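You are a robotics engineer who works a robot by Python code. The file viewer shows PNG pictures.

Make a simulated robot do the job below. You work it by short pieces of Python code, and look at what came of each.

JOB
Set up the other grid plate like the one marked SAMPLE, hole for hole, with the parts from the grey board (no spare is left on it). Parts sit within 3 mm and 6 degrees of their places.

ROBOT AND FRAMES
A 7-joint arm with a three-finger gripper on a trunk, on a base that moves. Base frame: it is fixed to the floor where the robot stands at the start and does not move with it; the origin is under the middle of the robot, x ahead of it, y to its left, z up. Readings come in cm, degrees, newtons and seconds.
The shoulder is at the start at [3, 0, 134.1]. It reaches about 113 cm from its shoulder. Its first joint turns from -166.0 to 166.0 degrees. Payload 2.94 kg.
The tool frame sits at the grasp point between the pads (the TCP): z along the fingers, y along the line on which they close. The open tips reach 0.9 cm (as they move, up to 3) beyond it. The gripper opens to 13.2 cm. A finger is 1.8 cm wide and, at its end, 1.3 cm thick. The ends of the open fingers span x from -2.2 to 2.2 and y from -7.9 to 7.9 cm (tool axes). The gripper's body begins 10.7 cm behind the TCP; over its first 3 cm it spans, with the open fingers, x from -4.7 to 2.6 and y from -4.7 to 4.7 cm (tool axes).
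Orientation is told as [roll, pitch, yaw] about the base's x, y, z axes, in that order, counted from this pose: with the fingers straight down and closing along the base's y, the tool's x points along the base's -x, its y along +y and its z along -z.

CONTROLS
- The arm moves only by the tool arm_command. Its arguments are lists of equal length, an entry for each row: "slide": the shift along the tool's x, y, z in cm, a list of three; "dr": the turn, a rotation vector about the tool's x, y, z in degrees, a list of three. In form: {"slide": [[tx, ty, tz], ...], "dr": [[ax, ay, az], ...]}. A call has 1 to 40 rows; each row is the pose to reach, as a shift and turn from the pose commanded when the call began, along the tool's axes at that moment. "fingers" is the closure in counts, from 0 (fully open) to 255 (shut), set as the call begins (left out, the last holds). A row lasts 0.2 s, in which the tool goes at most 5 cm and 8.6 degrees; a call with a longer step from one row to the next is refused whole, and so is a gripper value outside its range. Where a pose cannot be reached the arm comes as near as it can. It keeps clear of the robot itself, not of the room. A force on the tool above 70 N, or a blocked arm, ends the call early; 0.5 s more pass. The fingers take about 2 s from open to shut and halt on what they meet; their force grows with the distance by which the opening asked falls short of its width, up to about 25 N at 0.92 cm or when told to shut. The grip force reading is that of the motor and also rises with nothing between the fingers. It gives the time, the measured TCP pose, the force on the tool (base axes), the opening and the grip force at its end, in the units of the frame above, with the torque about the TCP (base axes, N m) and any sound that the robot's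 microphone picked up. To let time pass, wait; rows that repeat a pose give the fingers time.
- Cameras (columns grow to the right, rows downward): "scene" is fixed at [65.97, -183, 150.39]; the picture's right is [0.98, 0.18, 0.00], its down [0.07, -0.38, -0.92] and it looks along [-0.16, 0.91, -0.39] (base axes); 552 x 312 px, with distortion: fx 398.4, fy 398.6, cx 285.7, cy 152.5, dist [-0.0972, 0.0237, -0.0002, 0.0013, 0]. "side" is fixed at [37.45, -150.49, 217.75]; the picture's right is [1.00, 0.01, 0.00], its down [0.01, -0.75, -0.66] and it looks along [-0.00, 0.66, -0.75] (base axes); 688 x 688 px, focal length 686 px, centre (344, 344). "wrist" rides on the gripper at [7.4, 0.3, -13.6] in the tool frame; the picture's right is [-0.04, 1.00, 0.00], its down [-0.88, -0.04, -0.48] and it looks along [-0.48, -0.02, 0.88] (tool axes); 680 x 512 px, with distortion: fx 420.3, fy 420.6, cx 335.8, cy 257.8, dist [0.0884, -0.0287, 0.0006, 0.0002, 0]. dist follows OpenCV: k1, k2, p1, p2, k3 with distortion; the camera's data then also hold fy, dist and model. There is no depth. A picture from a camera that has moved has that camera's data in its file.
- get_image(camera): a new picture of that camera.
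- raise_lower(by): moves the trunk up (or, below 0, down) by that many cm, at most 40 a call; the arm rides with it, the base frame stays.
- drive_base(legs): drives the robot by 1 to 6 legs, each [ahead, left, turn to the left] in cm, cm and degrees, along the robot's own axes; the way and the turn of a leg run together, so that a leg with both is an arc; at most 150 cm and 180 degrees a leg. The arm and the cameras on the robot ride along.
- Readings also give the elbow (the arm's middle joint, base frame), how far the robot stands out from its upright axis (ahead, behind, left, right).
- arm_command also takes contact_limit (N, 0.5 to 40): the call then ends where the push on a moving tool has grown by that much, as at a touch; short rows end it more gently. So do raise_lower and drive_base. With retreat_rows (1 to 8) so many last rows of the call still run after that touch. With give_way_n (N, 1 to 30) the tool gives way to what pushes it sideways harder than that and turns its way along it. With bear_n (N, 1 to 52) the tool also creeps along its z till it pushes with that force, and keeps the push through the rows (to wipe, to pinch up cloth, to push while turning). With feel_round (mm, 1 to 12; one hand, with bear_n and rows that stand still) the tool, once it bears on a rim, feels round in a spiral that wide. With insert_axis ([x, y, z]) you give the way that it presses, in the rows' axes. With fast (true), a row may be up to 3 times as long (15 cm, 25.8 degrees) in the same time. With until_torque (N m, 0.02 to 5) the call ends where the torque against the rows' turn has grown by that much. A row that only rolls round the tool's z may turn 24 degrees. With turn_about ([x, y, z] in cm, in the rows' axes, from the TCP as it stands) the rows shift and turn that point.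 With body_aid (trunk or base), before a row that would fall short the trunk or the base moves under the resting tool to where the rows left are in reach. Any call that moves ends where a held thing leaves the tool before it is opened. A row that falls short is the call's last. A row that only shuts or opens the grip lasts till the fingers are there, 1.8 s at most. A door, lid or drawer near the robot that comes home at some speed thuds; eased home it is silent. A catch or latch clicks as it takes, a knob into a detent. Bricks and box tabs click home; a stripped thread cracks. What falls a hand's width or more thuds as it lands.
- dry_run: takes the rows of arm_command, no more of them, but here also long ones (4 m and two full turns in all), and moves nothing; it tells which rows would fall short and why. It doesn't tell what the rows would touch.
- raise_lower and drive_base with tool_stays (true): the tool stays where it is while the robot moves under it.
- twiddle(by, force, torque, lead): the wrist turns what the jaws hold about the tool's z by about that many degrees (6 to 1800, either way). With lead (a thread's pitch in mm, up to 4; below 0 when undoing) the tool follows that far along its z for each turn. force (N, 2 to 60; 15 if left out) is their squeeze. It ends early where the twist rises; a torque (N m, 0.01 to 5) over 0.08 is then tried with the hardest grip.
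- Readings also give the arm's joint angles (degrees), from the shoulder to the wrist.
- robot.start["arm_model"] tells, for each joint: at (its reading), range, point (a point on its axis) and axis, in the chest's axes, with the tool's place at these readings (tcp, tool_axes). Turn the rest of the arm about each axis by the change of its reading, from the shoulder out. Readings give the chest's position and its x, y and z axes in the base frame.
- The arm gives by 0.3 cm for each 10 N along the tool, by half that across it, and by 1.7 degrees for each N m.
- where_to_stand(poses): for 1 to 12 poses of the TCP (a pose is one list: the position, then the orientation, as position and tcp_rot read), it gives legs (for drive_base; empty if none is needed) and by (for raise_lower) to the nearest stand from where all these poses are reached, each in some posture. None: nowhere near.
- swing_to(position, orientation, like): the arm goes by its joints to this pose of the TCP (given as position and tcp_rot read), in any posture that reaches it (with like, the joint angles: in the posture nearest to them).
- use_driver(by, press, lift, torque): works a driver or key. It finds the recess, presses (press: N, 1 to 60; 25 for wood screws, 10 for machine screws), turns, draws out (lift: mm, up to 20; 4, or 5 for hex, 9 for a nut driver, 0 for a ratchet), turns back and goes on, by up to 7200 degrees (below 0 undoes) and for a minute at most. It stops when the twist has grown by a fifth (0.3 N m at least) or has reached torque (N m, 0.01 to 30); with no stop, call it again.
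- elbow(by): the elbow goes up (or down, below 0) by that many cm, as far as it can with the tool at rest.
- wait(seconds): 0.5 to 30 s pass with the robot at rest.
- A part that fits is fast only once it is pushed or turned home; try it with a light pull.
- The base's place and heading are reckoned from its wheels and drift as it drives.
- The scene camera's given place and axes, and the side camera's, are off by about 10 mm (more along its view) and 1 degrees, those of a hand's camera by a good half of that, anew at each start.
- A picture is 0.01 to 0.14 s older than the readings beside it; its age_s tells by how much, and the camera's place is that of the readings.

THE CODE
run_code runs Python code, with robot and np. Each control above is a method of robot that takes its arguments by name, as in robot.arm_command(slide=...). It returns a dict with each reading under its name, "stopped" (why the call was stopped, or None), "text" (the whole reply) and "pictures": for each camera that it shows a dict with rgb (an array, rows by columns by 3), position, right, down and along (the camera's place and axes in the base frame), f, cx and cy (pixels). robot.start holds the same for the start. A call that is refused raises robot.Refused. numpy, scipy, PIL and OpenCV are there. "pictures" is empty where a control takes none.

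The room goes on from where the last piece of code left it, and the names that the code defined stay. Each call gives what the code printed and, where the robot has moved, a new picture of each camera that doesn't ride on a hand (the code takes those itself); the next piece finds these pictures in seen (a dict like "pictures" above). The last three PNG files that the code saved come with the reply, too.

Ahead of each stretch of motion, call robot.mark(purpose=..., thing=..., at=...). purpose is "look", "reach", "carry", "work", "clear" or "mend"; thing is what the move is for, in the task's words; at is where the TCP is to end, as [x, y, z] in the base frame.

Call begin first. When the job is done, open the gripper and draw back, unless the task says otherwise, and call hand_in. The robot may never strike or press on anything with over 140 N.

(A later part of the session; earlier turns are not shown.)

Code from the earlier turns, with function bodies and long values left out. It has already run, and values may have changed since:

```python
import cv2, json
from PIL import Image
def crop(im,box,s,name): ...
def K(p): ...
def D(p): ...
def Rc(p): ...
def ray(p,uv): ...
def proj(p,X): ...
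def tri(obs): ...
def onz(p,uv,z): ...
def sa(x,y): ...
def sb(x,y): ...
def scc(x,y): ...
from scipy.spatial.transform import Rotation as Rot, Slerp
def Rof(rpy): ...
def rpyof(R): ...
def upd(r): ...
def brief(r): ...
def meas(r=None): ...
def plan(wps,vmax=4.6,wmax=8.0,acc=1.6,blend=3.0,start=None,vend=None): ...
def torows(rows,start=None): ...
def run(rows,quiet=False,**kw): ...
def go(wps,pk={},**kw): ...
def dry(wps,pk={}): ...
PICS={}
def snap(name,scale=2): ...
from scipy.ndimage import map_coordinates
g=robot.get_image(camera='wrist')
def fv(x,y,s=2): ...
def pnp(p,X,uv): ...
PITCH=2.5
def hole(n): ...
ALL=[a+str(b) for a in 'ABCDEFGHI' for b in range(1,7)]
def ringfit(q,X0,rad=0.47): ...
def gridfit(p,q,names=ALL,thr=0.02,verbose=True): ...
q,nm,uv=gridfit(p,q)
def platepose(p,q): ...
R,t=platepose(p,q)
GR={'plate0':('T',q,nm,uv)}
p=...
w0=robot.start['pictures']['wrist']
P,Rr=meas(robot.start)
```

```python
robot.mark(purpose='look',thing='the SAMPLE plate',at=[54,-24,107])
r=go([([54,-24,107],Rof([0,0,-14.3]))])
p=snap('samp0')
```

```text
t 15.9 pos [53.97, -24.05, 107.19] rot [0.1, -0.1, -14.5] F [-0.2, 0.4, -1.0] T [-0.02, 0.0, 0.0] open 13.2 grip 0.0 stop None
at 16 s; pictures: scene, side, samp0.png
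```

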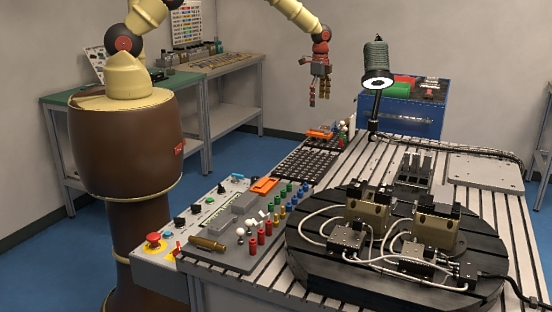

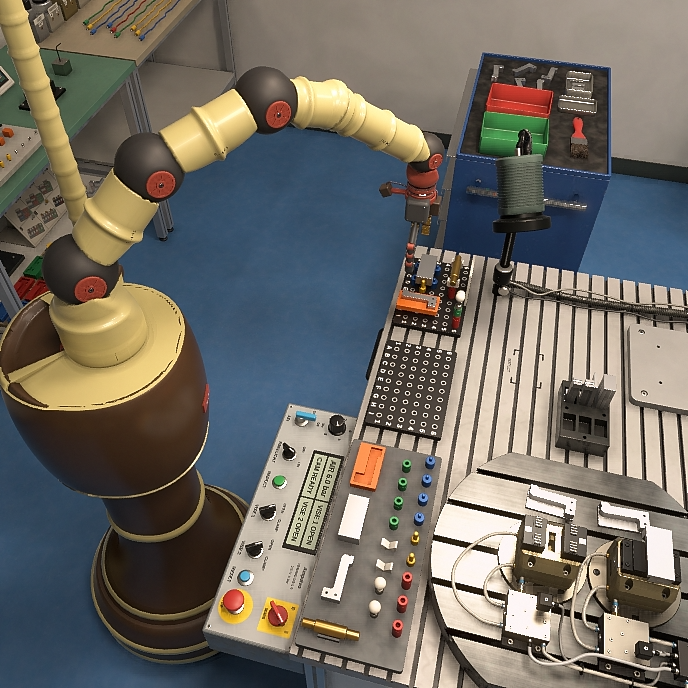

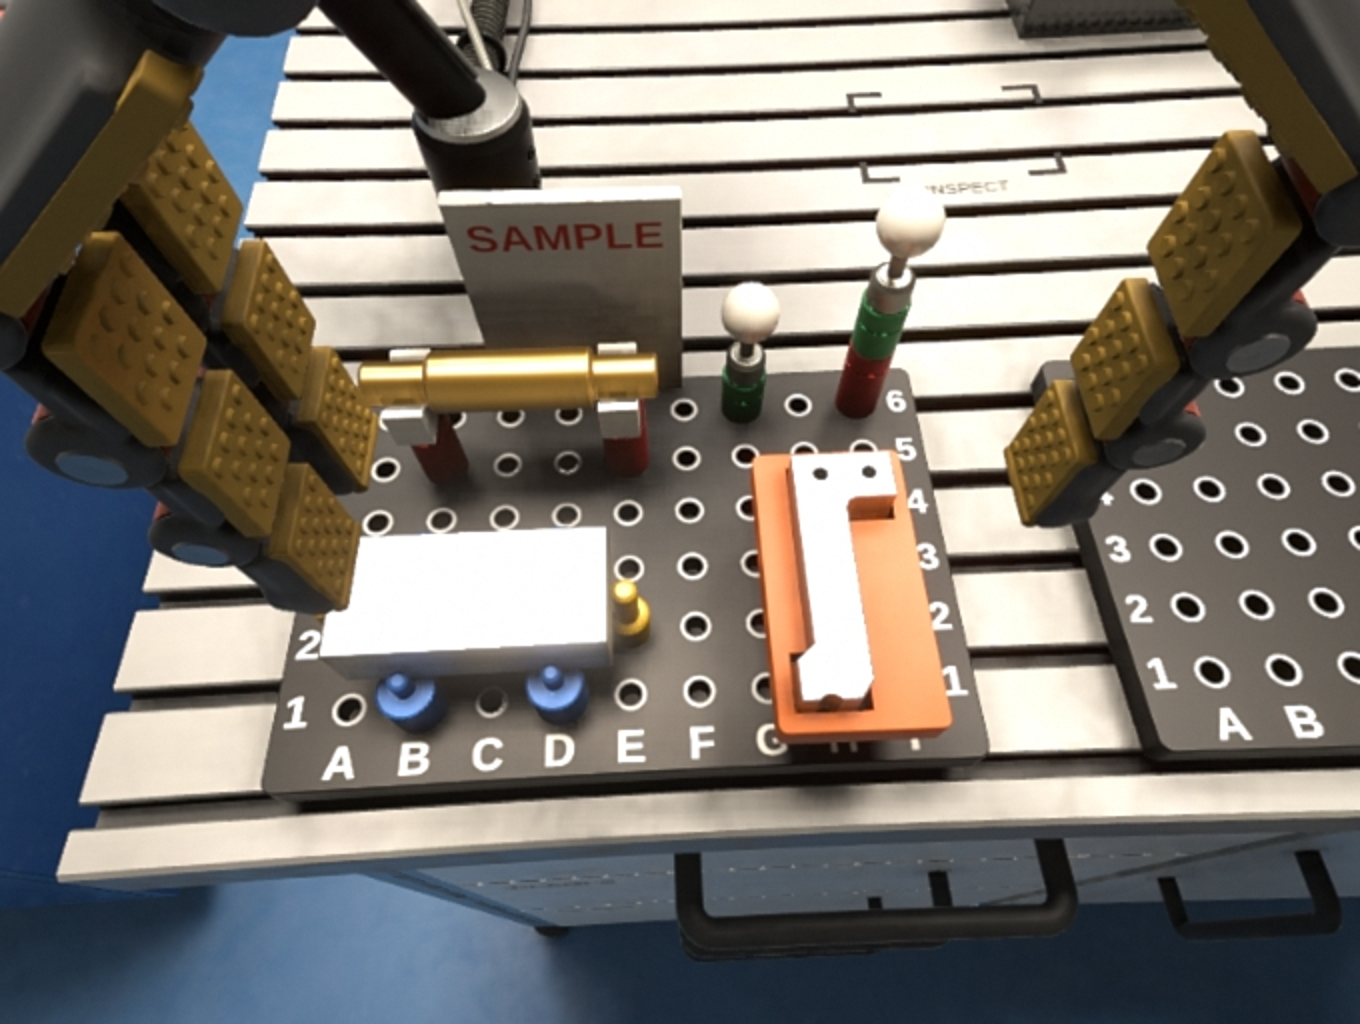

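```python
p=PICS['samp0']
q=pnp(p,[hole(n) for n in ['A1','F1','H6','A4','F6']],[fv(347,708),fv(699,691),fv(797,403),fv(377,522),fv(683,409)])
qs,nm,uv=gridfit(p,q); print(nm)
GR['samp0']=('S',qs,nm,uv)
R,t=platepose(p,qs); print(t,Rot.from_matrix(R).as_euler('xyz',degrees=True),qs['position'])
q=pnp(p,[hole(n) for n in ['A1','B1','B4','A4','A6']],[fv(1211,672),fv(1283,669),fv(1209,488),fv(1145,491),fv(1227,385)])
qt,nm,uv=gridfit(p,q); print(nm)
GR['samp0T']=('T',qt,nm,uv)
R,t=platepose(p,qt); print(t,Rot.from_matrix(R).as_euler('xyz',degrees=True),qt['position'])
def cropf(p,box,s,name,marks=None,gain=1.0):
    """box in flipped x2 view coordinates"""
    im=p['rgb'][::-1,::-1]; x0,y0,x1,y1=[int(b/2) for b in box]
    c=np.array(Image.fromarray(im[y0:y1,x0:x1]).resize(((x1-x0)*s,(y1-y0)*s),Image.BICUBIC))
    if gain!=1: c=(255*(c/255.)**(1/gain)).astype(np.uint8)
    if marks is not None:
        for pl in marks:
            pl=np.array(pl,float).reshape(-1,2)
            v=np.c_[(679-pl[:,0]-x0+.5)*s-.5,(511-pl[:,1]-y0+.5)*s-.5]
            if len(v)==1: cv2.drawMarker(c,tuple(int(round(a)) for a in v[0]),(255,0,255),cv2.MARKER_CROSS,12,1)
            else: cv2.polylines(c,[np.round(v*16).astype(np.int32)],False,(0,255,255),1,cv2.LINE_AA,4)
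    Image.fromarray(c).save(name)
    return c
cropf(p,(280,320,700,760),6,'a.png');cropf(p,(680,170,1000,780),4,'b.png');
```

```text
15 rings, rms px 0.07346653427179925 rad 0.5050352898420868
['A1', 'A5', 'C1', 'C5', 'D5', 'E1', 'E4', 'F1', 'F2', 'F3', 'F4', 'F5', 'F6', 'G5', 'H6']
[ 58.13 -12.68  90.56] [  0.2    0.12 -14.25] [ -8.82 -11.61  30.22]
Traceback (most recent call last):
  File "code10", line 8, in <module>
    qt,nm,uv=gridfit(p,q); print(nm)
             ~~~~~~~^^^^^
  File "code7", line 41, in gridfit
    q=pnp(p,X,uv)
  File "code7", line 7, in pnp
    ok,rv,tv=cv2.solvePnP(np.array(X,float),np.array(uv,float),K(p),D(p),flags=cv2.SOLVEPNP_IPPE if len(X)>=4 else 0)
             ~~~~~~~~~~~~^^^^^^^^^^^^^^^^^^^^^^^^^^^^^^^^^^^^^^^^^^^^^^^^^^^^^^^^^^^^^^^^^^^^^^^^^^^^^^^^^^^^^^^^^^^^
cv2.error: OpenCV(4.12.0) /io/opencv/modules/calib3d/src/solvepnp.cpp:835: error: (-215:Assertion failed) ( (npoints >= 4) || (npoints == 3 && flags == SOLVEPNP_ITERATIVE && useExtrinsicGuess) || (npoints >= 3 && flags == SOLVEPNP_SQPNP) ) && npoints == std::max(ipoints.checkVector(2, CV_32F), ipoints.checkVector(2, CV_64F)) in function 'solvePnPGeneric'
at 16 s; pictures: none, as the robot has not moved
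```

```python
def inframe(p,R,t):
    q=dict(p); q['position']=R.T@(p['position']-t); M=R.T@Rc(p); q['right'],q['down'],q['along']=M.T; return q
RT,tT=platepose(PICS['plate0'],GR['plate0'][1])
q=inframe(p,RT,tT)
for n in ALL:
    u=proj(q,hole(n))[0]
    if 12<u[0]<668 and 12<u[1]<500:
        c,res,rad=ringfit(q,hole(n))
        if res<0.05: print(n,c-hole(n),round(res,3),round(rad,3))
def cropf(p,box,s,name,marks=None,gain=1.0):
    im=p['rgb'][::-1,::-1]; x0,y0,x1,y1=[int(b/2) for b in box]
    c=np.array(Image.fromarray(im[y0:y1,x0:x1]).resize(((x1-x0)*s,(y1-y0)*s),Image.BICUBIC))
    if gain!=1: c=(255*(c/255.)**(1/gain)).astype(np.uint8)
    if marks is not None:
        for pl in marks:
            pl=np.array(pl,float).reshape(-1,2)
            v=np.c_[(679-pl[:,0]-x0+.5)*s-.5,(511-pl[:,1]-y0+.5)*s-.5]
            if len(v)==1: cv2.drawMarker(c,tuple(int(round(a)) for a in v[0]),(255,0,255),cv2.MARKER_CROSS,12,1)
            else: cv2.polylines(c,[np.round(v*16).astype(np.int32)],False,(0,255,255),1,cv2.LINE_AA,4)
    Image.fromarray(c).save(name)
    return c
cropf(p,(280,320,700,760),6,'a.png');cropf(p,(680,170,1000,780),4,'b.png');
```

```text
A1 [-0.13  0.09  0.  ] 0.004 0.506
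A2 [-0.14  0.08  0.  ] 0.004 0.506
A3 [-0.15  0.08  0.  ] 0.003 0.507
A4 [-0.16  0.08  0.  ] 0.004 0.506
B1 [-0.12  0.1   0.  ] 0.004 0.505
B2 [-0.13  0.09  0.  ] 0.002 0.504
B3 [-0.15  0.09  0.  ] 0.002 0.505
B4 [-0.15  0.09  0.  ] 0.004 0.504
C2 [-0.13  0.1   0.  ] 0.004 0.506
C3 [-0.14  0.1   0.  ] 0.003 0.503
C4 [-0.15  0.1   0.  ] 0.005 0.504
C5 [-0.16  0.09  0.  ] 0.005 0.502
C6 [-0.19  0.09  0.  ] 0.018 0.489
D5 [-0.15  0.1   0.  ] 0.006 0.504
D6 [-0.15  0.1   0.  ] 0.004 0.499
at 16 s; pictures: a.png, b.png
```

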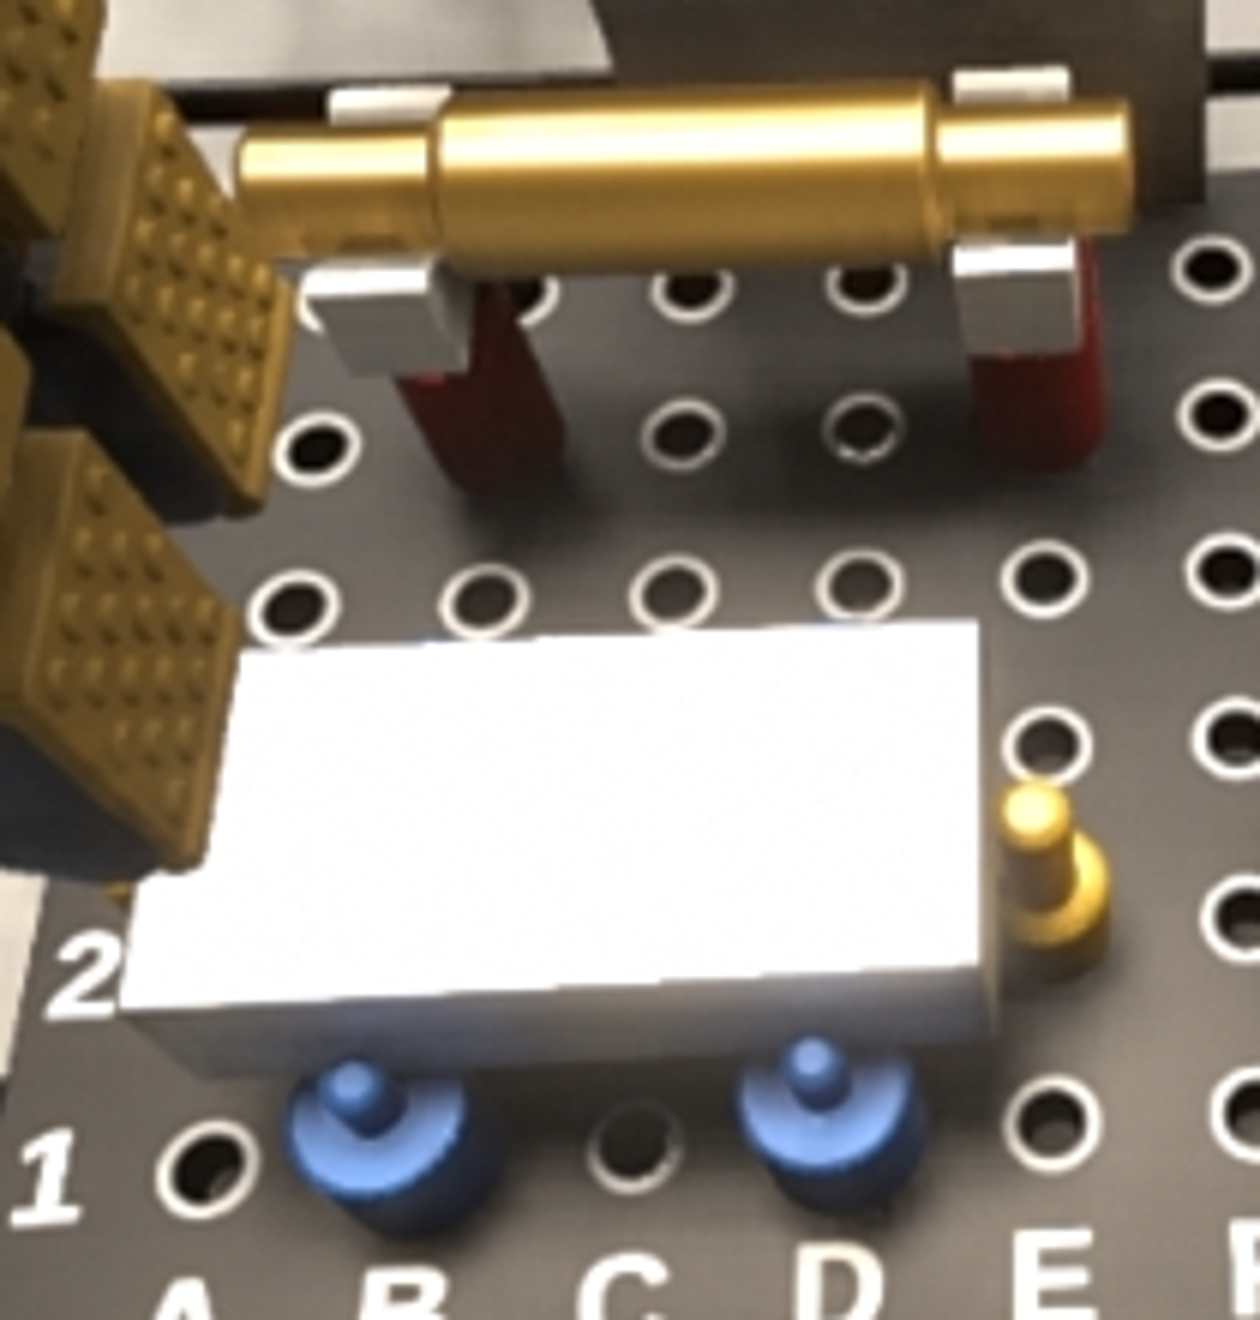

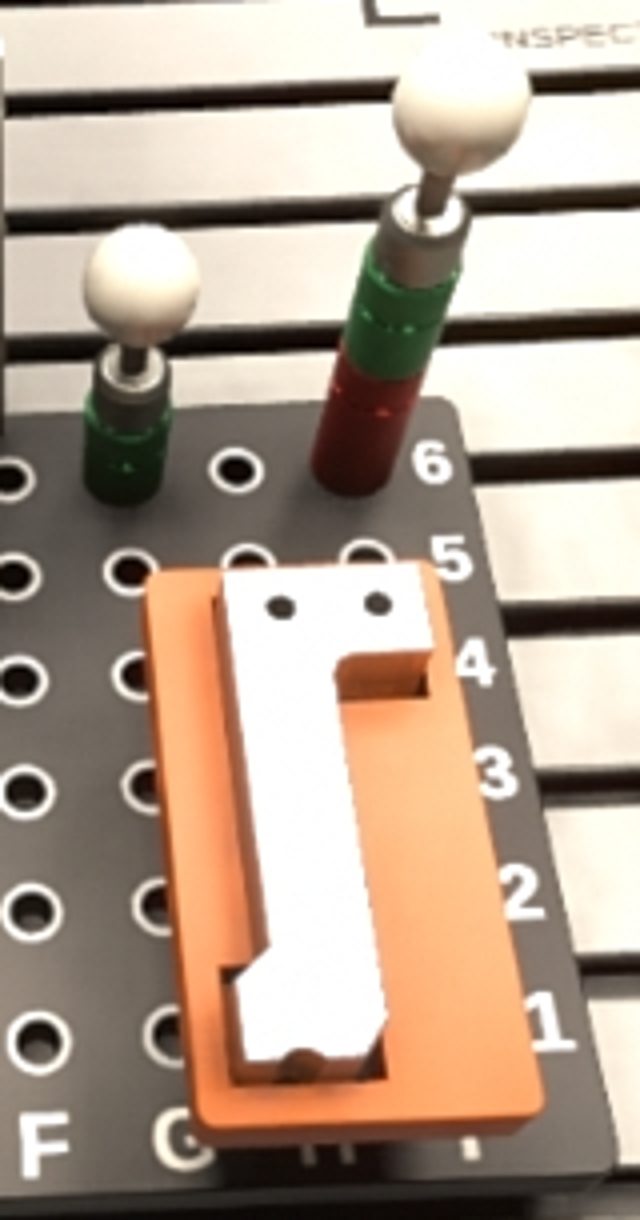

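```python
def gridfit(p,q,names=ALL,thr=0.02,verbose=True,tol=0.08):
    for it in range(3):
        X=[];uv=[];nm=[];rs=[]
        H,W=p['rgb'].shape[:2]
        for n in names:
            u=proj(q,hole(n))[0]
            if not(12<u[0]<W-12 and 12<u[1]<H-12): continue
            c,res,rad=ringfit(q,hole(n))
            if res<thr and np.linalg.norm(c-hole(n))<(0.45 if it==0 else tol) and 0.42<rad<0.58:
                X.append(hole(n));uv.append(proj(q,c)[0]);nm.append(n);rs.append(rad)
        rv,tv=cv2.Rodrigues(Rc(q).T)[0],(-Rc(q).T@q['position']).reshape(3,1)
        rv,tv=cv2.solvePnPRefineLM(np.array(X,float),np.array(uv,float),K(p),D(p),rv,tv)
        R=cv2.Rodrigues(rv)[0]
        q=dict(p); q['position']=(-R.T@tv).ravel(); q['right'],q['down'],q['along']=R[0],R[1],R[2]
    e=proj(q,X)-np.array(uv)
    if verbose: print(len(X),'rings, rms px %.3f'%np.sqrt((e**2).mean()))
    return q,nm,np.array(uv)
qt,nm,uv=gridfit(p,inframe(p,RT,tT),thr=0.01); GR['samp0T']=('T',qt,nm,uv)
Rst=Rc(qt)@Rc(qs).T; print('sample in target frame',qt['position']-Rst@qs['position'],Rot.from_matrix(Rst).as_euler('xyz',degrees=True))
SO=np.array([0,31.,0])
# average several fixed pictures
def avg(cam,n=8):
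    ps=[robot.get_image(camera=cam)['pictures'][cam] for i in range(n)]
    q=dict(ps[0]); q['rgb']=np.mean([a['rgb'] for a in ps],0).round().astype(np.uint8); return q
sideA=avg('side'); scA=avg('scene')
X=[hole(n) for n in ['A1','A6','I1','I6']]+[hole(n)+SO for n in ['I1','I5','A4','A6']]
uv=[sa(249,684),sa(561,743),sa(145,1080),sa(479,1149),sa(301,491),sa(540,534),sa(551,205),sa(663,224)]
qside=pnp(sideA,X,uv); print(proj(qside,X)-np.array(uv), qside['position'])
print(inframe(sideA,RT,tT)['position'])
```

```text
14 rings, rms px 0.014
sample in target frame [-0.02 31.01  0.06] [ 0.05  0.03 -0.01]
[[ 0.17 -0.04]
 [-0.12 -0.11]
 [-0.12  0.08]
 [ 0.1   0.05]
 [ 0.08 -0.04]
 [-0.11 -0.04]
 [ 0.01  0.07]
 [ 0.    0.03]] [  14.   -107.82  124.59]
[  13.36 -107.04  127.75]
at 16 s; pictures: none, as the robot has not moved
```

```python
def circ(c,r,n=40):
    th=np.linspace(0,2*np.pi,n); return np.array(c,float)+np.c_[r*np.cos(th),r*np.sin(th),0*th]
def cropm(p,box,s,name,marks=(),gain=1.0):
    x0,y0,x1,y1=box
    c=np.array(Image.fromarray(p['rgb'][y0:y1,x0:x1]).resize(((x1-x0)*s,(y1-y0)*s),Image.BICUBIC))
    if gain!=1: c=(255*(c/255.)**(1/gain)).astype(np.uint8)
    for pl in marks:
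        pl=np.array(pl,float).reshape(-1,2); v=(pl-[x0,y0]+.5)*s-.5
        if len(v)==1: cv2.drawMarker(c,tuple(int(round(a)) for a in v[0]),(255,0,255),cv2.MARKER_CROSS,10,1)
        else: cv2.polylines(c,[np.round(v*16).astype(np.int32)],False,(0,255,255),1,cv2.LINE_AA,4)
    Image.fromarray(c).save(name)
qside,nm,uv=gridfit(sideA,qside,thr=0.06,tol=0.12)
marks=[proj(qside,hole(n)+SO) for n in ALL]+[proj(qside,circ(hole(n)+SO,0.8)) for n in ['H1','H3','B1','B3','D1','D3','E2','A2','B5','E5','G6','I6']]
cropm(sideA,(385,240,485,345),10,'a.png',marks,1.3)
# scene camera in target-plate frame: use features measured in the side picture
cropm(scA,(262,110,362,185),12,'c.png',[],1.6)
```

```text
54 rings, rms px 0.066
at 16 s; pictures: a.png, c.png
```

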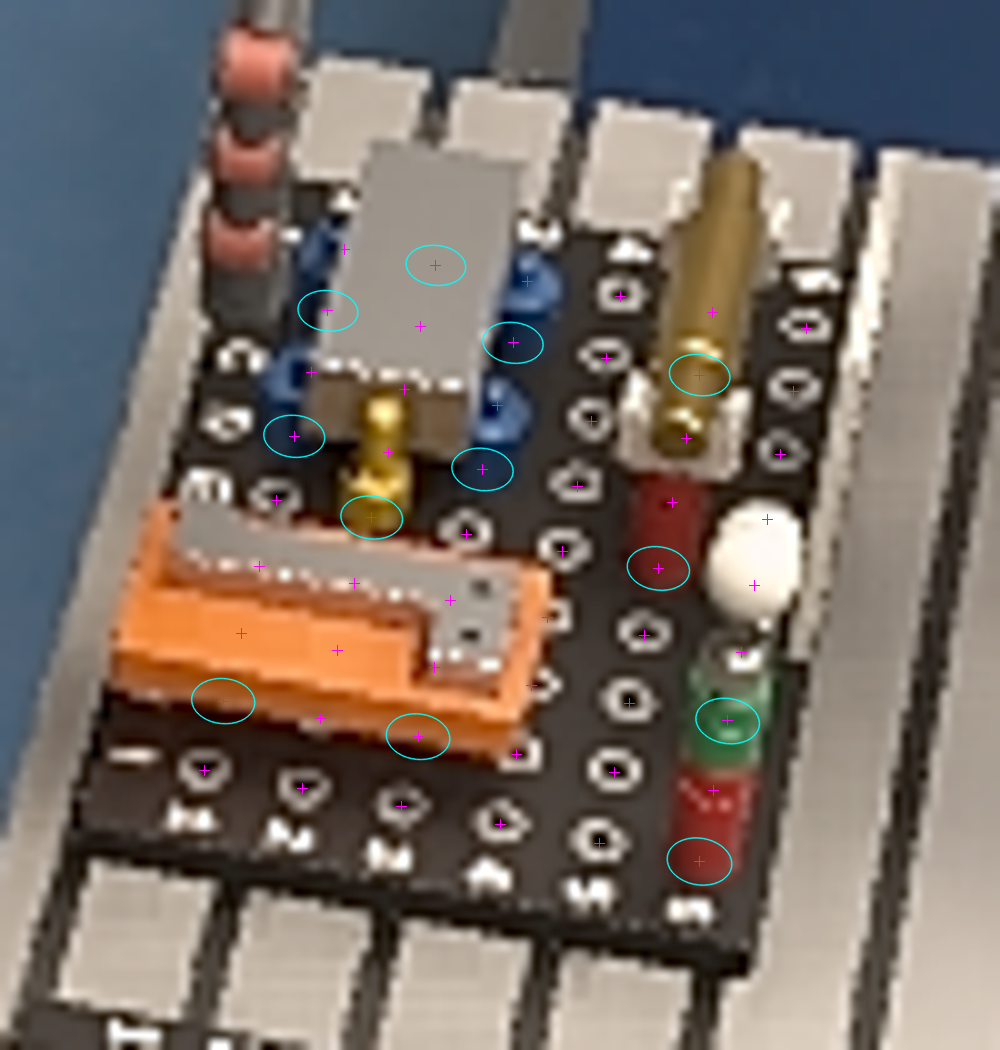

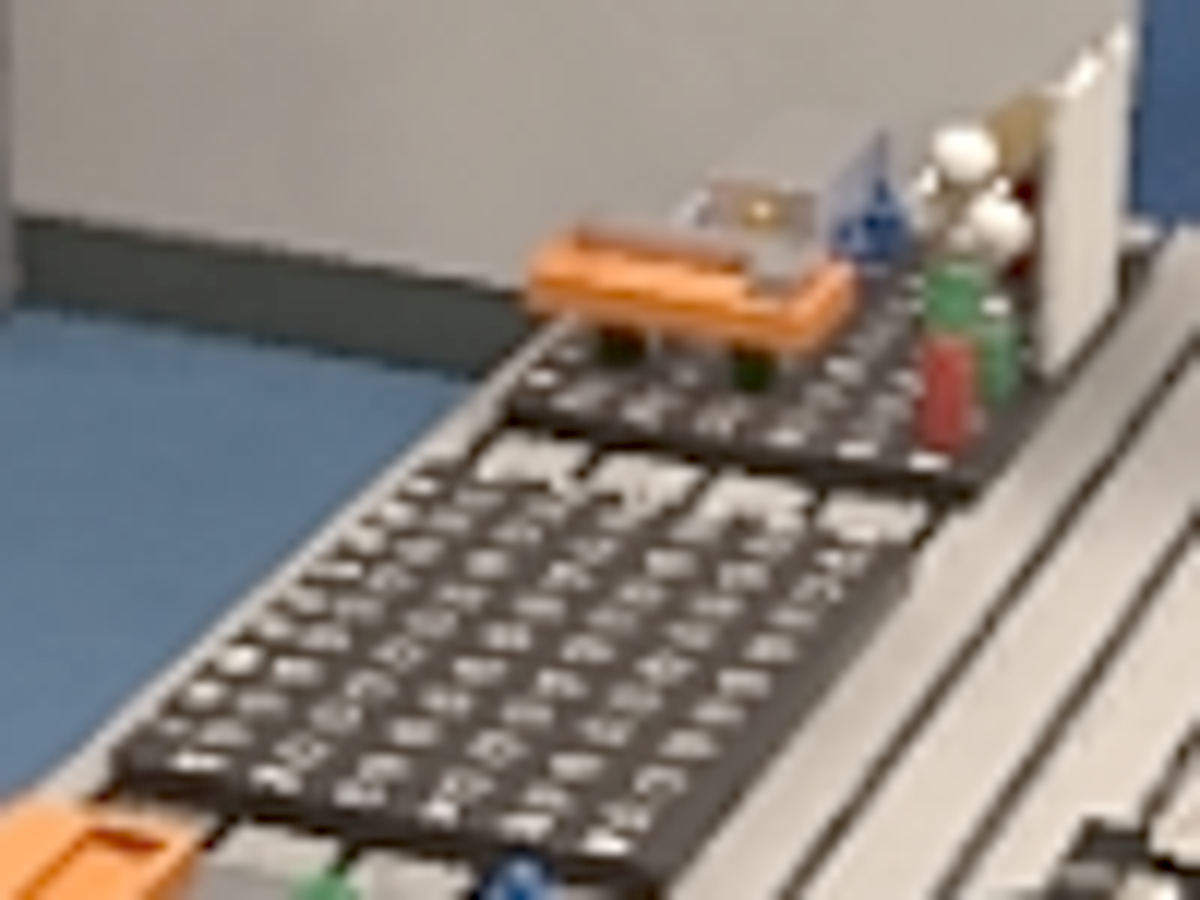

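```python
def shift(q,d):
    q=dict(q); q['position']=q['position']+d; return q
CS=shift(qs,SO); CP=GR['plate0'][1]; CB=inframe(PICS['board0'],RT,tT)
def axh(q,uv,xy):
    """height on the vertical axis at xy closest to the ray, and miss distance"""
    d=ray(q,uv)[0]; o=q['position']
    t=np.dot(np.array(xy[:2])-o[:2],d[:2])/np.dot(d[:2],d[:2]); X=o+t*d
    return round(X[2],2),round(np.linalg.norm(X[:2]-xy[:2]),2)
def ca(x,y): return fv(280+(x+.5)/3-.5,320+(y+.5)/3-.5)
def cb(x,y): return fv(680+(x+.5)/2-.5,170+(y+.5)/2-.5)
for nme,h,uv in [('blue pin top','D1',ca(815,1062)),('blue shoulder','D1',ca(828,1103)),('blue pin top','B1',ca(352,1088)),('blue shoulder','B1',ca(375,1130)),('yellow top','E2',ca(1035,812)),('yellow shoulder','E2',ca(1048,885)),
  ('ball G6','G6',cb(141,283)),('ball I6','I6',cb(461,105)),('ball base top I6','I6',cb(425,213)),('ball base top G6','G6',cb(133,366))]:
    print(nme,axh(CS,uv,hole(h)+SO))
cropf(PICS['board0'],(370,370,700,600),8,'a.png');cropf(PICS['board0'],(700,370,1030,600),8,'b.png');cropf(PICS['plate0'],(960,310,1360,760),6,'c.png');
```

```text
blue pin top (np.float64(2.76), np.float64(0.03))
blue shoulder (np.float64(1.29), np.float64(0.03))
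blue pin top (np.float64(2.78), np.float64(0.02))
blue shoulder (np.float64(1.53), np.float64(0.16))
yellow top (np.float64(3.67), np.float64(0.05))
yellow shoulder (np.float64(1.4), np.float64(0.07))
ball G6 (np.float64(6.08), np.float64(0.0))
ball I6 (np.float64(10.03), np.float64(0.0))
ball base top I6 (np.float64(7.57), np.float64(0.04))
ball base top G6 (np.float64(3.68), np.float64(0.01))
at 16 s; pictures: a.png, b.png, c.png
```

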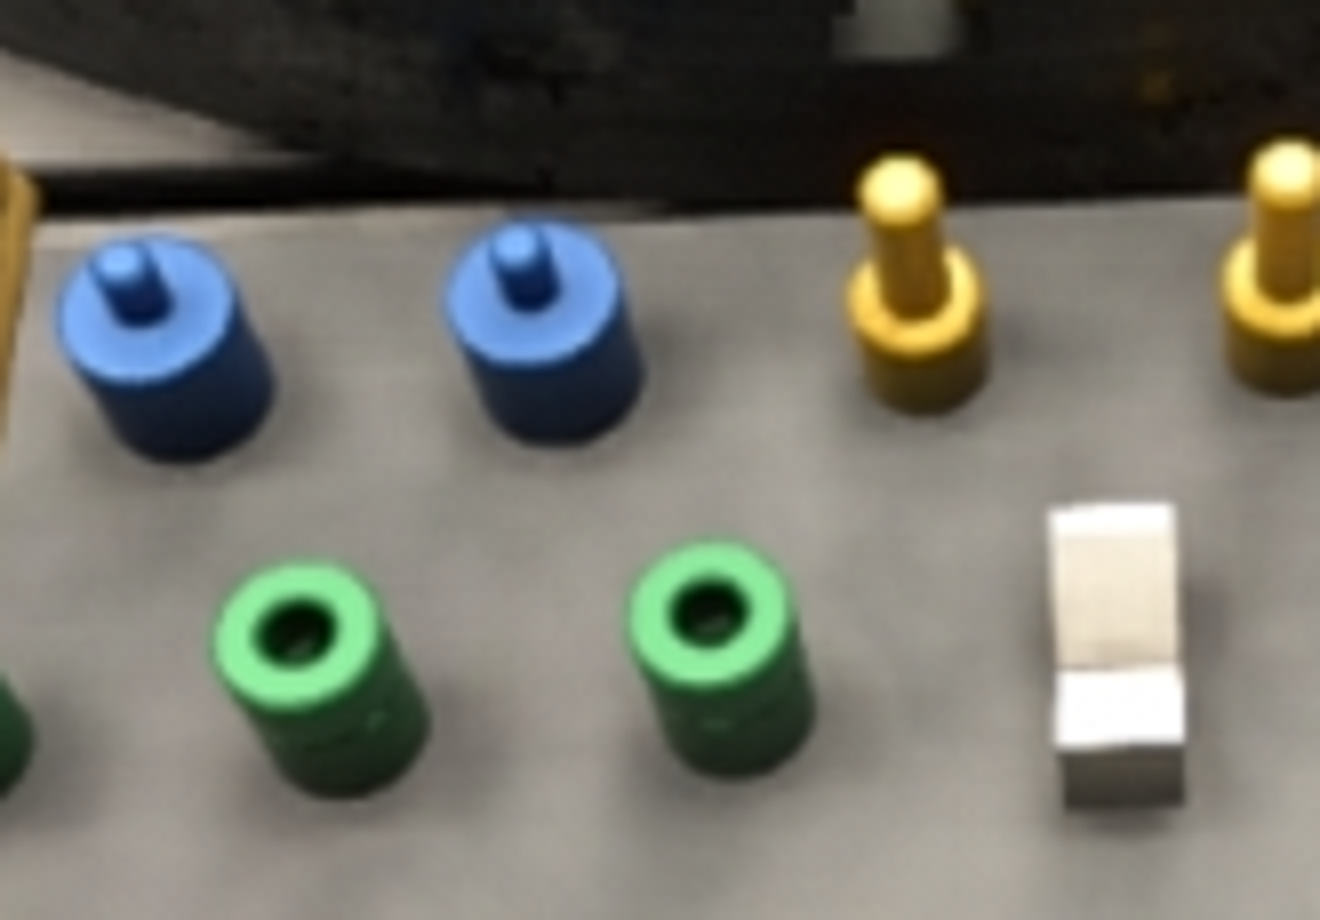

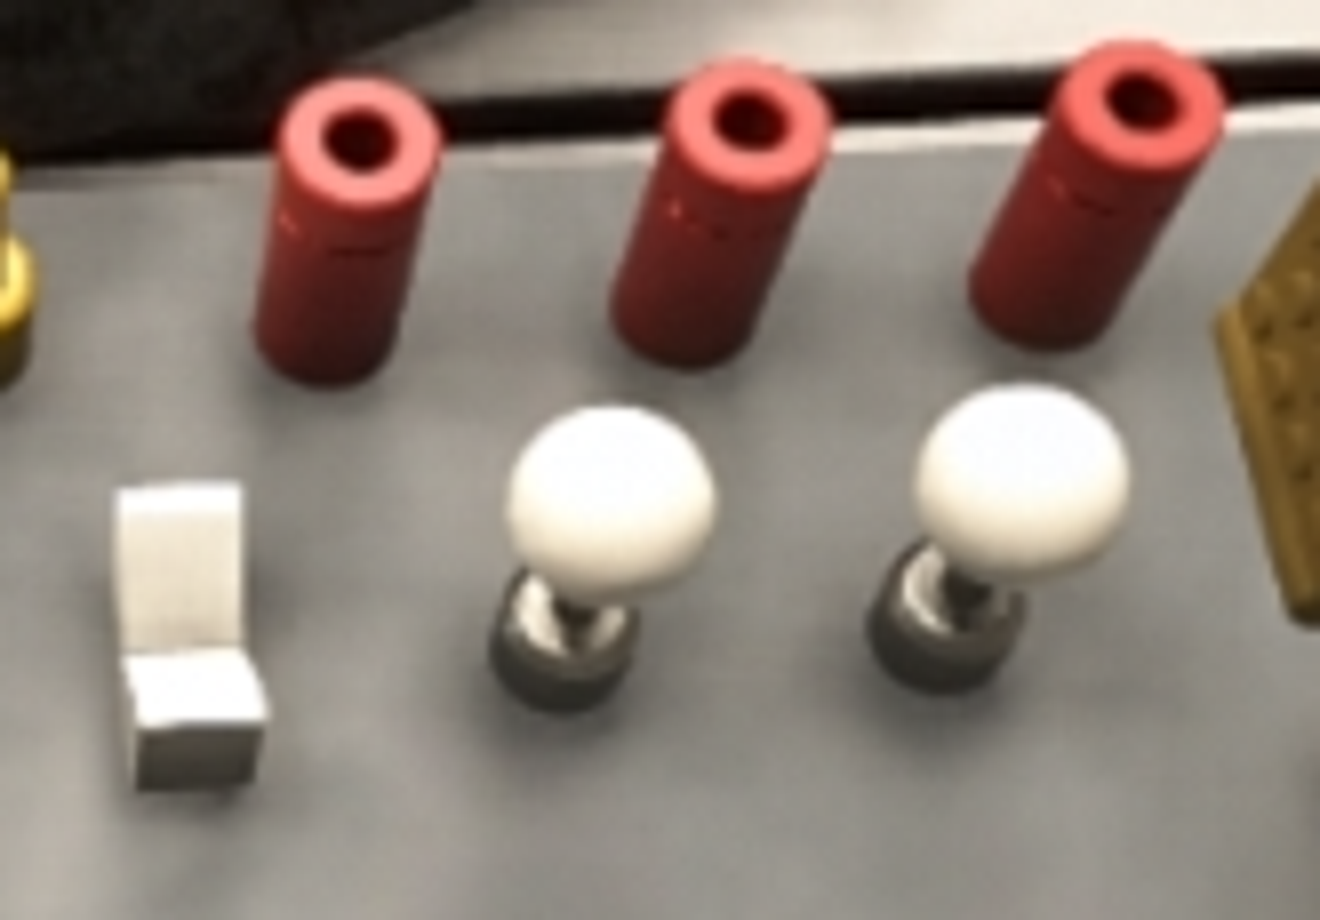

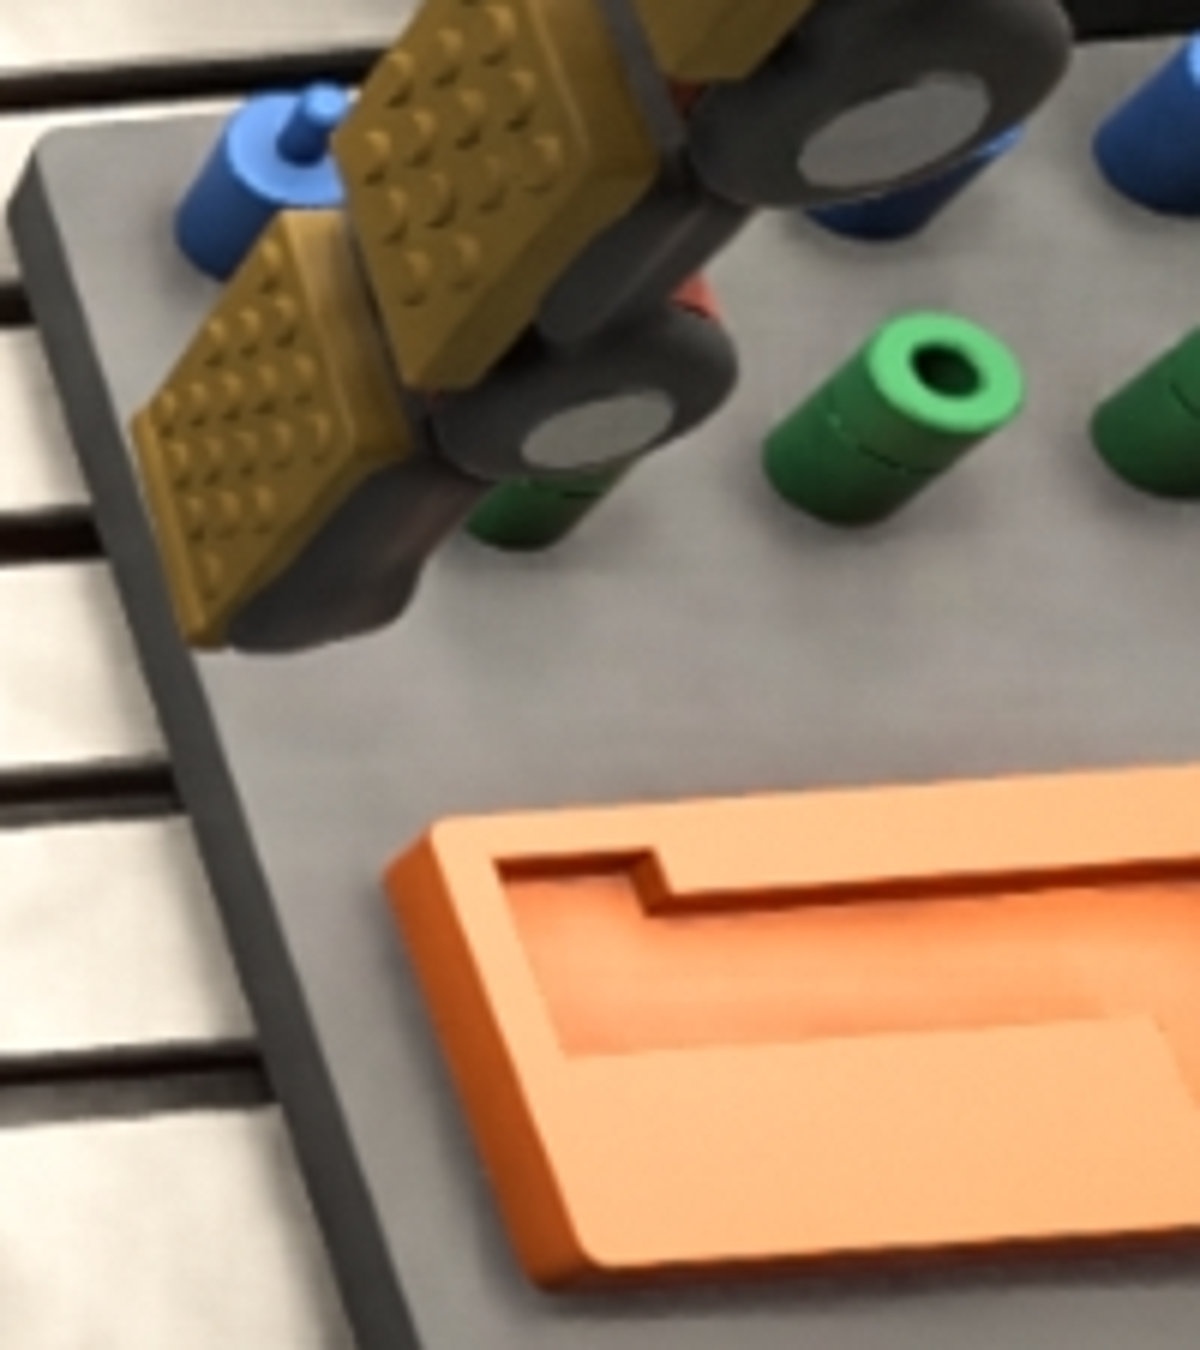

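```python
from scipy.spatial import ConvexHull
from scipy.ndimage import gaussian_filter
def colmap(rgb,col):
    f=rgb.astype(float); r,g,b=f[...,0],f[...,1],f[...,2]; s=r+g+b+25
    if col=='green': return (g-r)/s
    if col=='red': return (r-g)/s
    if col=='blue': return (b-r)/s
    if col=='yellow': return (r-b)/s
    if col=='orange': return (r-b)/s
    if col=='lum': return f.mean(2)/255
def silhouette(q,c,prims,ax=None,step=1.0):
    """prims: list of (r,z0,z1) cylinders or ('s',r,z) spheres; returns points, outward normals (pixels) and 3D points"""
    ax=np.eye(3) if ax is None else ax
    hulls=[]
    th=np.linspace(0,2*np.pi,72,endpoint=False)
    for pr in prims:
        if pr[0]=='s':
            C=c+ax@[0,0,pr[2]]; d=C-q['position']; L=np.linalg.norm(d); d/=L
            e1=np.cross(d,[0,1,0.]);e1/=np.linalg.norm(e1);e2=np.cross(d,e1); r=pr[1]
            P=C-d*r*r/L+r*np.sqrt(1-r*r/L/L)*(np.cos(th)[:,None]*e1+np.sin(th)[:,None]*e2)
        else:
            r,z0,z1=pr
            P=np.vstack([c+np.c_[r*np.cos(th),r*np.sin(th),0*th+z]@ax.T for z in (z0,z1)])
        uv=proj(q,P); h=ConvexHull(uv); hulls.append((uv[h.vertices],P[h.vertices],h.equations))
    pts=[];nr=[];X=[]
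    for i,(V,P,_) in enumerate(hulls):
        for k in range(len(V)):
            a,b=V[k],V[(k+1)%len(V)]; L=np.linalg.norm(b-a); n=max(1,int(L/step))
            for t in (np.arange(n)+.5)/n:
                x=a+t*(b-a)
                if any(j!=i and (hulls[j][2][:,:2]@x+hulls[j][2][:,2]).max()<1.5 for j in range(len(hulls))): continue
                pts.append(x); nr.append(np.array([(b-a)[1],-(b-a)[0]])/L); X.append(P[k]+t*(P[(k+1)%len(V)]-P[k]))
    return np.array(pts),np.array(nr),np.array(X)
def edges(rgb,pts,nr,w=3.0):
    """strongest colour step along each normal: offset and strength"""
    s=np.arange(-w-1,w+1.01,0.25)
    xy=pts[:,None,:]+nr[:,None,:]*s[None,:,None]
    f=np.stack([map_coordinates(rgb[...,k].astype(float),[xy[...,1],xy[...,0]],order=3,mode='nearest',prefilter=False) for k in range(3)],-1)
    g=np.linalg.norm(f[:,2:]-f[:,:-2],axis=-1)*2; ss=s[1:-1]
    gi=g*(np.abs(ss)<=w)
    k=np.clip(gi.argmax(1),1,len(ss)-2); i=np.arange(len(k))
    a,b,c=g[i,k-1],g[i,k],g[i,k+1]; den=a-2*b+c
    off=ss[k]+0.25*np.where(den<-1e-6,0.5*(a-c)/np.minimum(den,-1e-6),0).clip(-1,1)
    return off,b*(np.abs(ss[k])<w-0.1)
def fitaxi(views,x0,build,ws=(4,2.5,1.5,1.5),prior=None,mins=6,mask=None):
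    """views: cameras; build(x)->(c,prims,ax). Fits silhouettes to colour edges."""
    x=np.array(x0,float)
    for w in ws:
        A=[];bb=[];W=[]
        for vi,q in enumerate(views):
            c,pr,ax=build(x); pts,nr,X=silhouette(q,c,pr,ax)
            off,st=edges(q['rgb'],pts,nr,w)
            ok=st>mins
            if mask is not None: ok&=mask(vi,pts,X)
            if 'fmask' in q: ok&=~q['fmask'][np.clip(pts[:,1].round().astype(int),0,511),np.clip(pts[:,0].round().astype(int),0,679)]
            J=[]
            for k in range(len(x)):
                dx=x.copy();dx[k]+=0.02; c2,pr2,ax2=build(dx); p2,n2,_=silhouette(q,c2,pr2,ax2,0.5)
                j=((pts[:,None]-p2[None])**2).sum(-1).argmin(1)
                J.append(((p2[j]-pts)*n2[j]).sum(1)/0.02)
            A.append(np.array(J).T[ok]);bb.append(off[ok]);W.append(np.minimum(st[ok],30)/30)
        A=np.vstack(A);bb=np.concatenate(bb);W=np.concatenate(W)
        d=np.zeros(len(x)); sc=w/2
        for it in range(12):
            rs=bb-A@d; wt=W/(1+(rs/sc)**2)**2; sc=max(sc*.75,0.45)
            H=A.T@(A*wt[:,None]); gq=A.T@(wt*bb)
            if prior is not None:
                Pm=np.diag(1/np.array(prior,float)**2); H=H+Pm; gq=gq+Pm@(np.array(x0)-x)
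            d=np.linalg.solve(H+1e-6*np.eye(len(x)),gq)
        x=x+d
    rs=bb-A@d
    return x,(int((np.abs(rs)<0.7).sum()),len(rs),round(float(np.median(np.abs(rs))),2))
# finger mask for the open hand (flipped x2 coordinates)
def polymask(polys):
    m=np.zeros((512,680),np.uint8)
    for pl in polys: cv2.fillPoly(m,[np.round([fv(*a) for a in pl]).astype(np.int32)],1)
    return cv2.dilate(m,np.ones((7,7)))>0
FOPEN=polymask([[(0,0),(320,0),(200,70),(245,200),(270,240),(380,415),(365,492),(362,530),(348,610),(280,612),(230,570),(150,550),(150,500),(30,470),(0,350)],
 [(1180,0),(1230,130),(1150,240),(1075,350),(1003,452),(1025,526),(1085,520),(1120,475),(1200,460),(1210,380),(1315,350),(1360,240),(1360,0)]])
for c in (CS,CP,CB): c['fmask']=FOPEN
def ia(x,y): return fv(370+(x+.5)/4-.5,370+(y+.5)/4-.5)
def ib(x,y): return fv(700+(x+.5)/4-.5,370+(y+.5)/4-.5)
def ic(x,y): return fv(960+(x+.5)/3-.5,310+(y+.5)/3-.5)
for n,ob in {'g2':[(CP,ic(945,369)),(qside,sb(613,257))],'g3':[(CB,ia(297,633)),(qside,sb(592,352))],'g4':[(CB,ia(709,612)),(qside,sb(570,450))],
 'r1':[(CB,ib(359,140)),(qside,sb(638,733))],'r2':[(CB,ib(749,122)),(qside,sb(614,850))],'r3':[(CB,ib(1141,101)),(qside,sb(590,973))],
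 'ball1':[(CB,ib(611,502)),(qside,sb(501,763))],'ball2':[(CB,ib(1022,482)),(qside,sb(474,880))],
 'b3':[(CB,ia(122,266)),(qside,sb(716,325))],'b4':[(CB,ia(518,247)),(qside,sb(698,423))],'b1':[(CP,ic(322,105)),(qside,sb(753,141))],
 'y1':[(CB,ia(899,187)),(qside,sb(680,517))],'y2':[(CB,ia(1290,172)),(qside,sb(659,625))]}.items(): print(n,*tri(ob))
```

```text
g2 [  8.41 -36.67   2.66] [array([-0.4, -0.5]), array([ 0.2, -0.1])]
g3 [  8.44 -41.22   3.15] [array([-1.4, -0.7]), array([ 0.4, -0.6])]
g4 [  8.45 -45.56   3.13] [array([-1.2, -0.8]), array([ 0.4, -0.5])]
r1 [ 13.12 -56.48   4.39] [array([-1.2, -1. ]), array([ 0.6, -0.5])]
r2 [ 13.1  -60.86   4.38] [array([-1.2, -1.1]), array([ 0.7, -0.5])]
r3 [ 13.12 -65.25   4.36] [array([-1.1, -1.1]), array([ 0.7, -0.4])]
ball1 [  8.54 -58.66   4.01] [array([-1., -1.]), array([ 0.6, -0.3])]
ball2 [  8.52 -63.03   4.05] [array([-0.9, -1. ]), array([ 0.6, -0.3])]
b3 [ 12.96 -39.08   3.58] [array([-1.4, -0.6]), array([ 0.3, -0.6])]
b4 [ 13.03 -43.4    3.51] [array([-1.3, -0.7]), array([ 0.4, -0.6])]
b1 [ 13.01 -30.09   3.03] [array([-0.6, -0.8]), array([ 0.3, -0.2])]
y1 [ 13.08 -47.76   4.24] [array([-1.5, -1. ]), array([ 0.5, -0.7])]
y2 [ 13.11 -52.13   4.14] [array([-1.4, -1.1]), array([ 0.6, -0.6])]
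at 16 s; pictures: none, as the robot has not moved
```

```python
cropf(PICS['plate0'],(230,320,410,630),8,'a.png',gain=1.3);cropf(PICS['board0'],(230,320,410,630),8,'b.png',gain=1.3);cropf(PICS['samp0'],(980,260,1220,550),8,'c.png',gain=1.3);
```

```text
at 16 s; pictures: a.png, b.png, c.png
```

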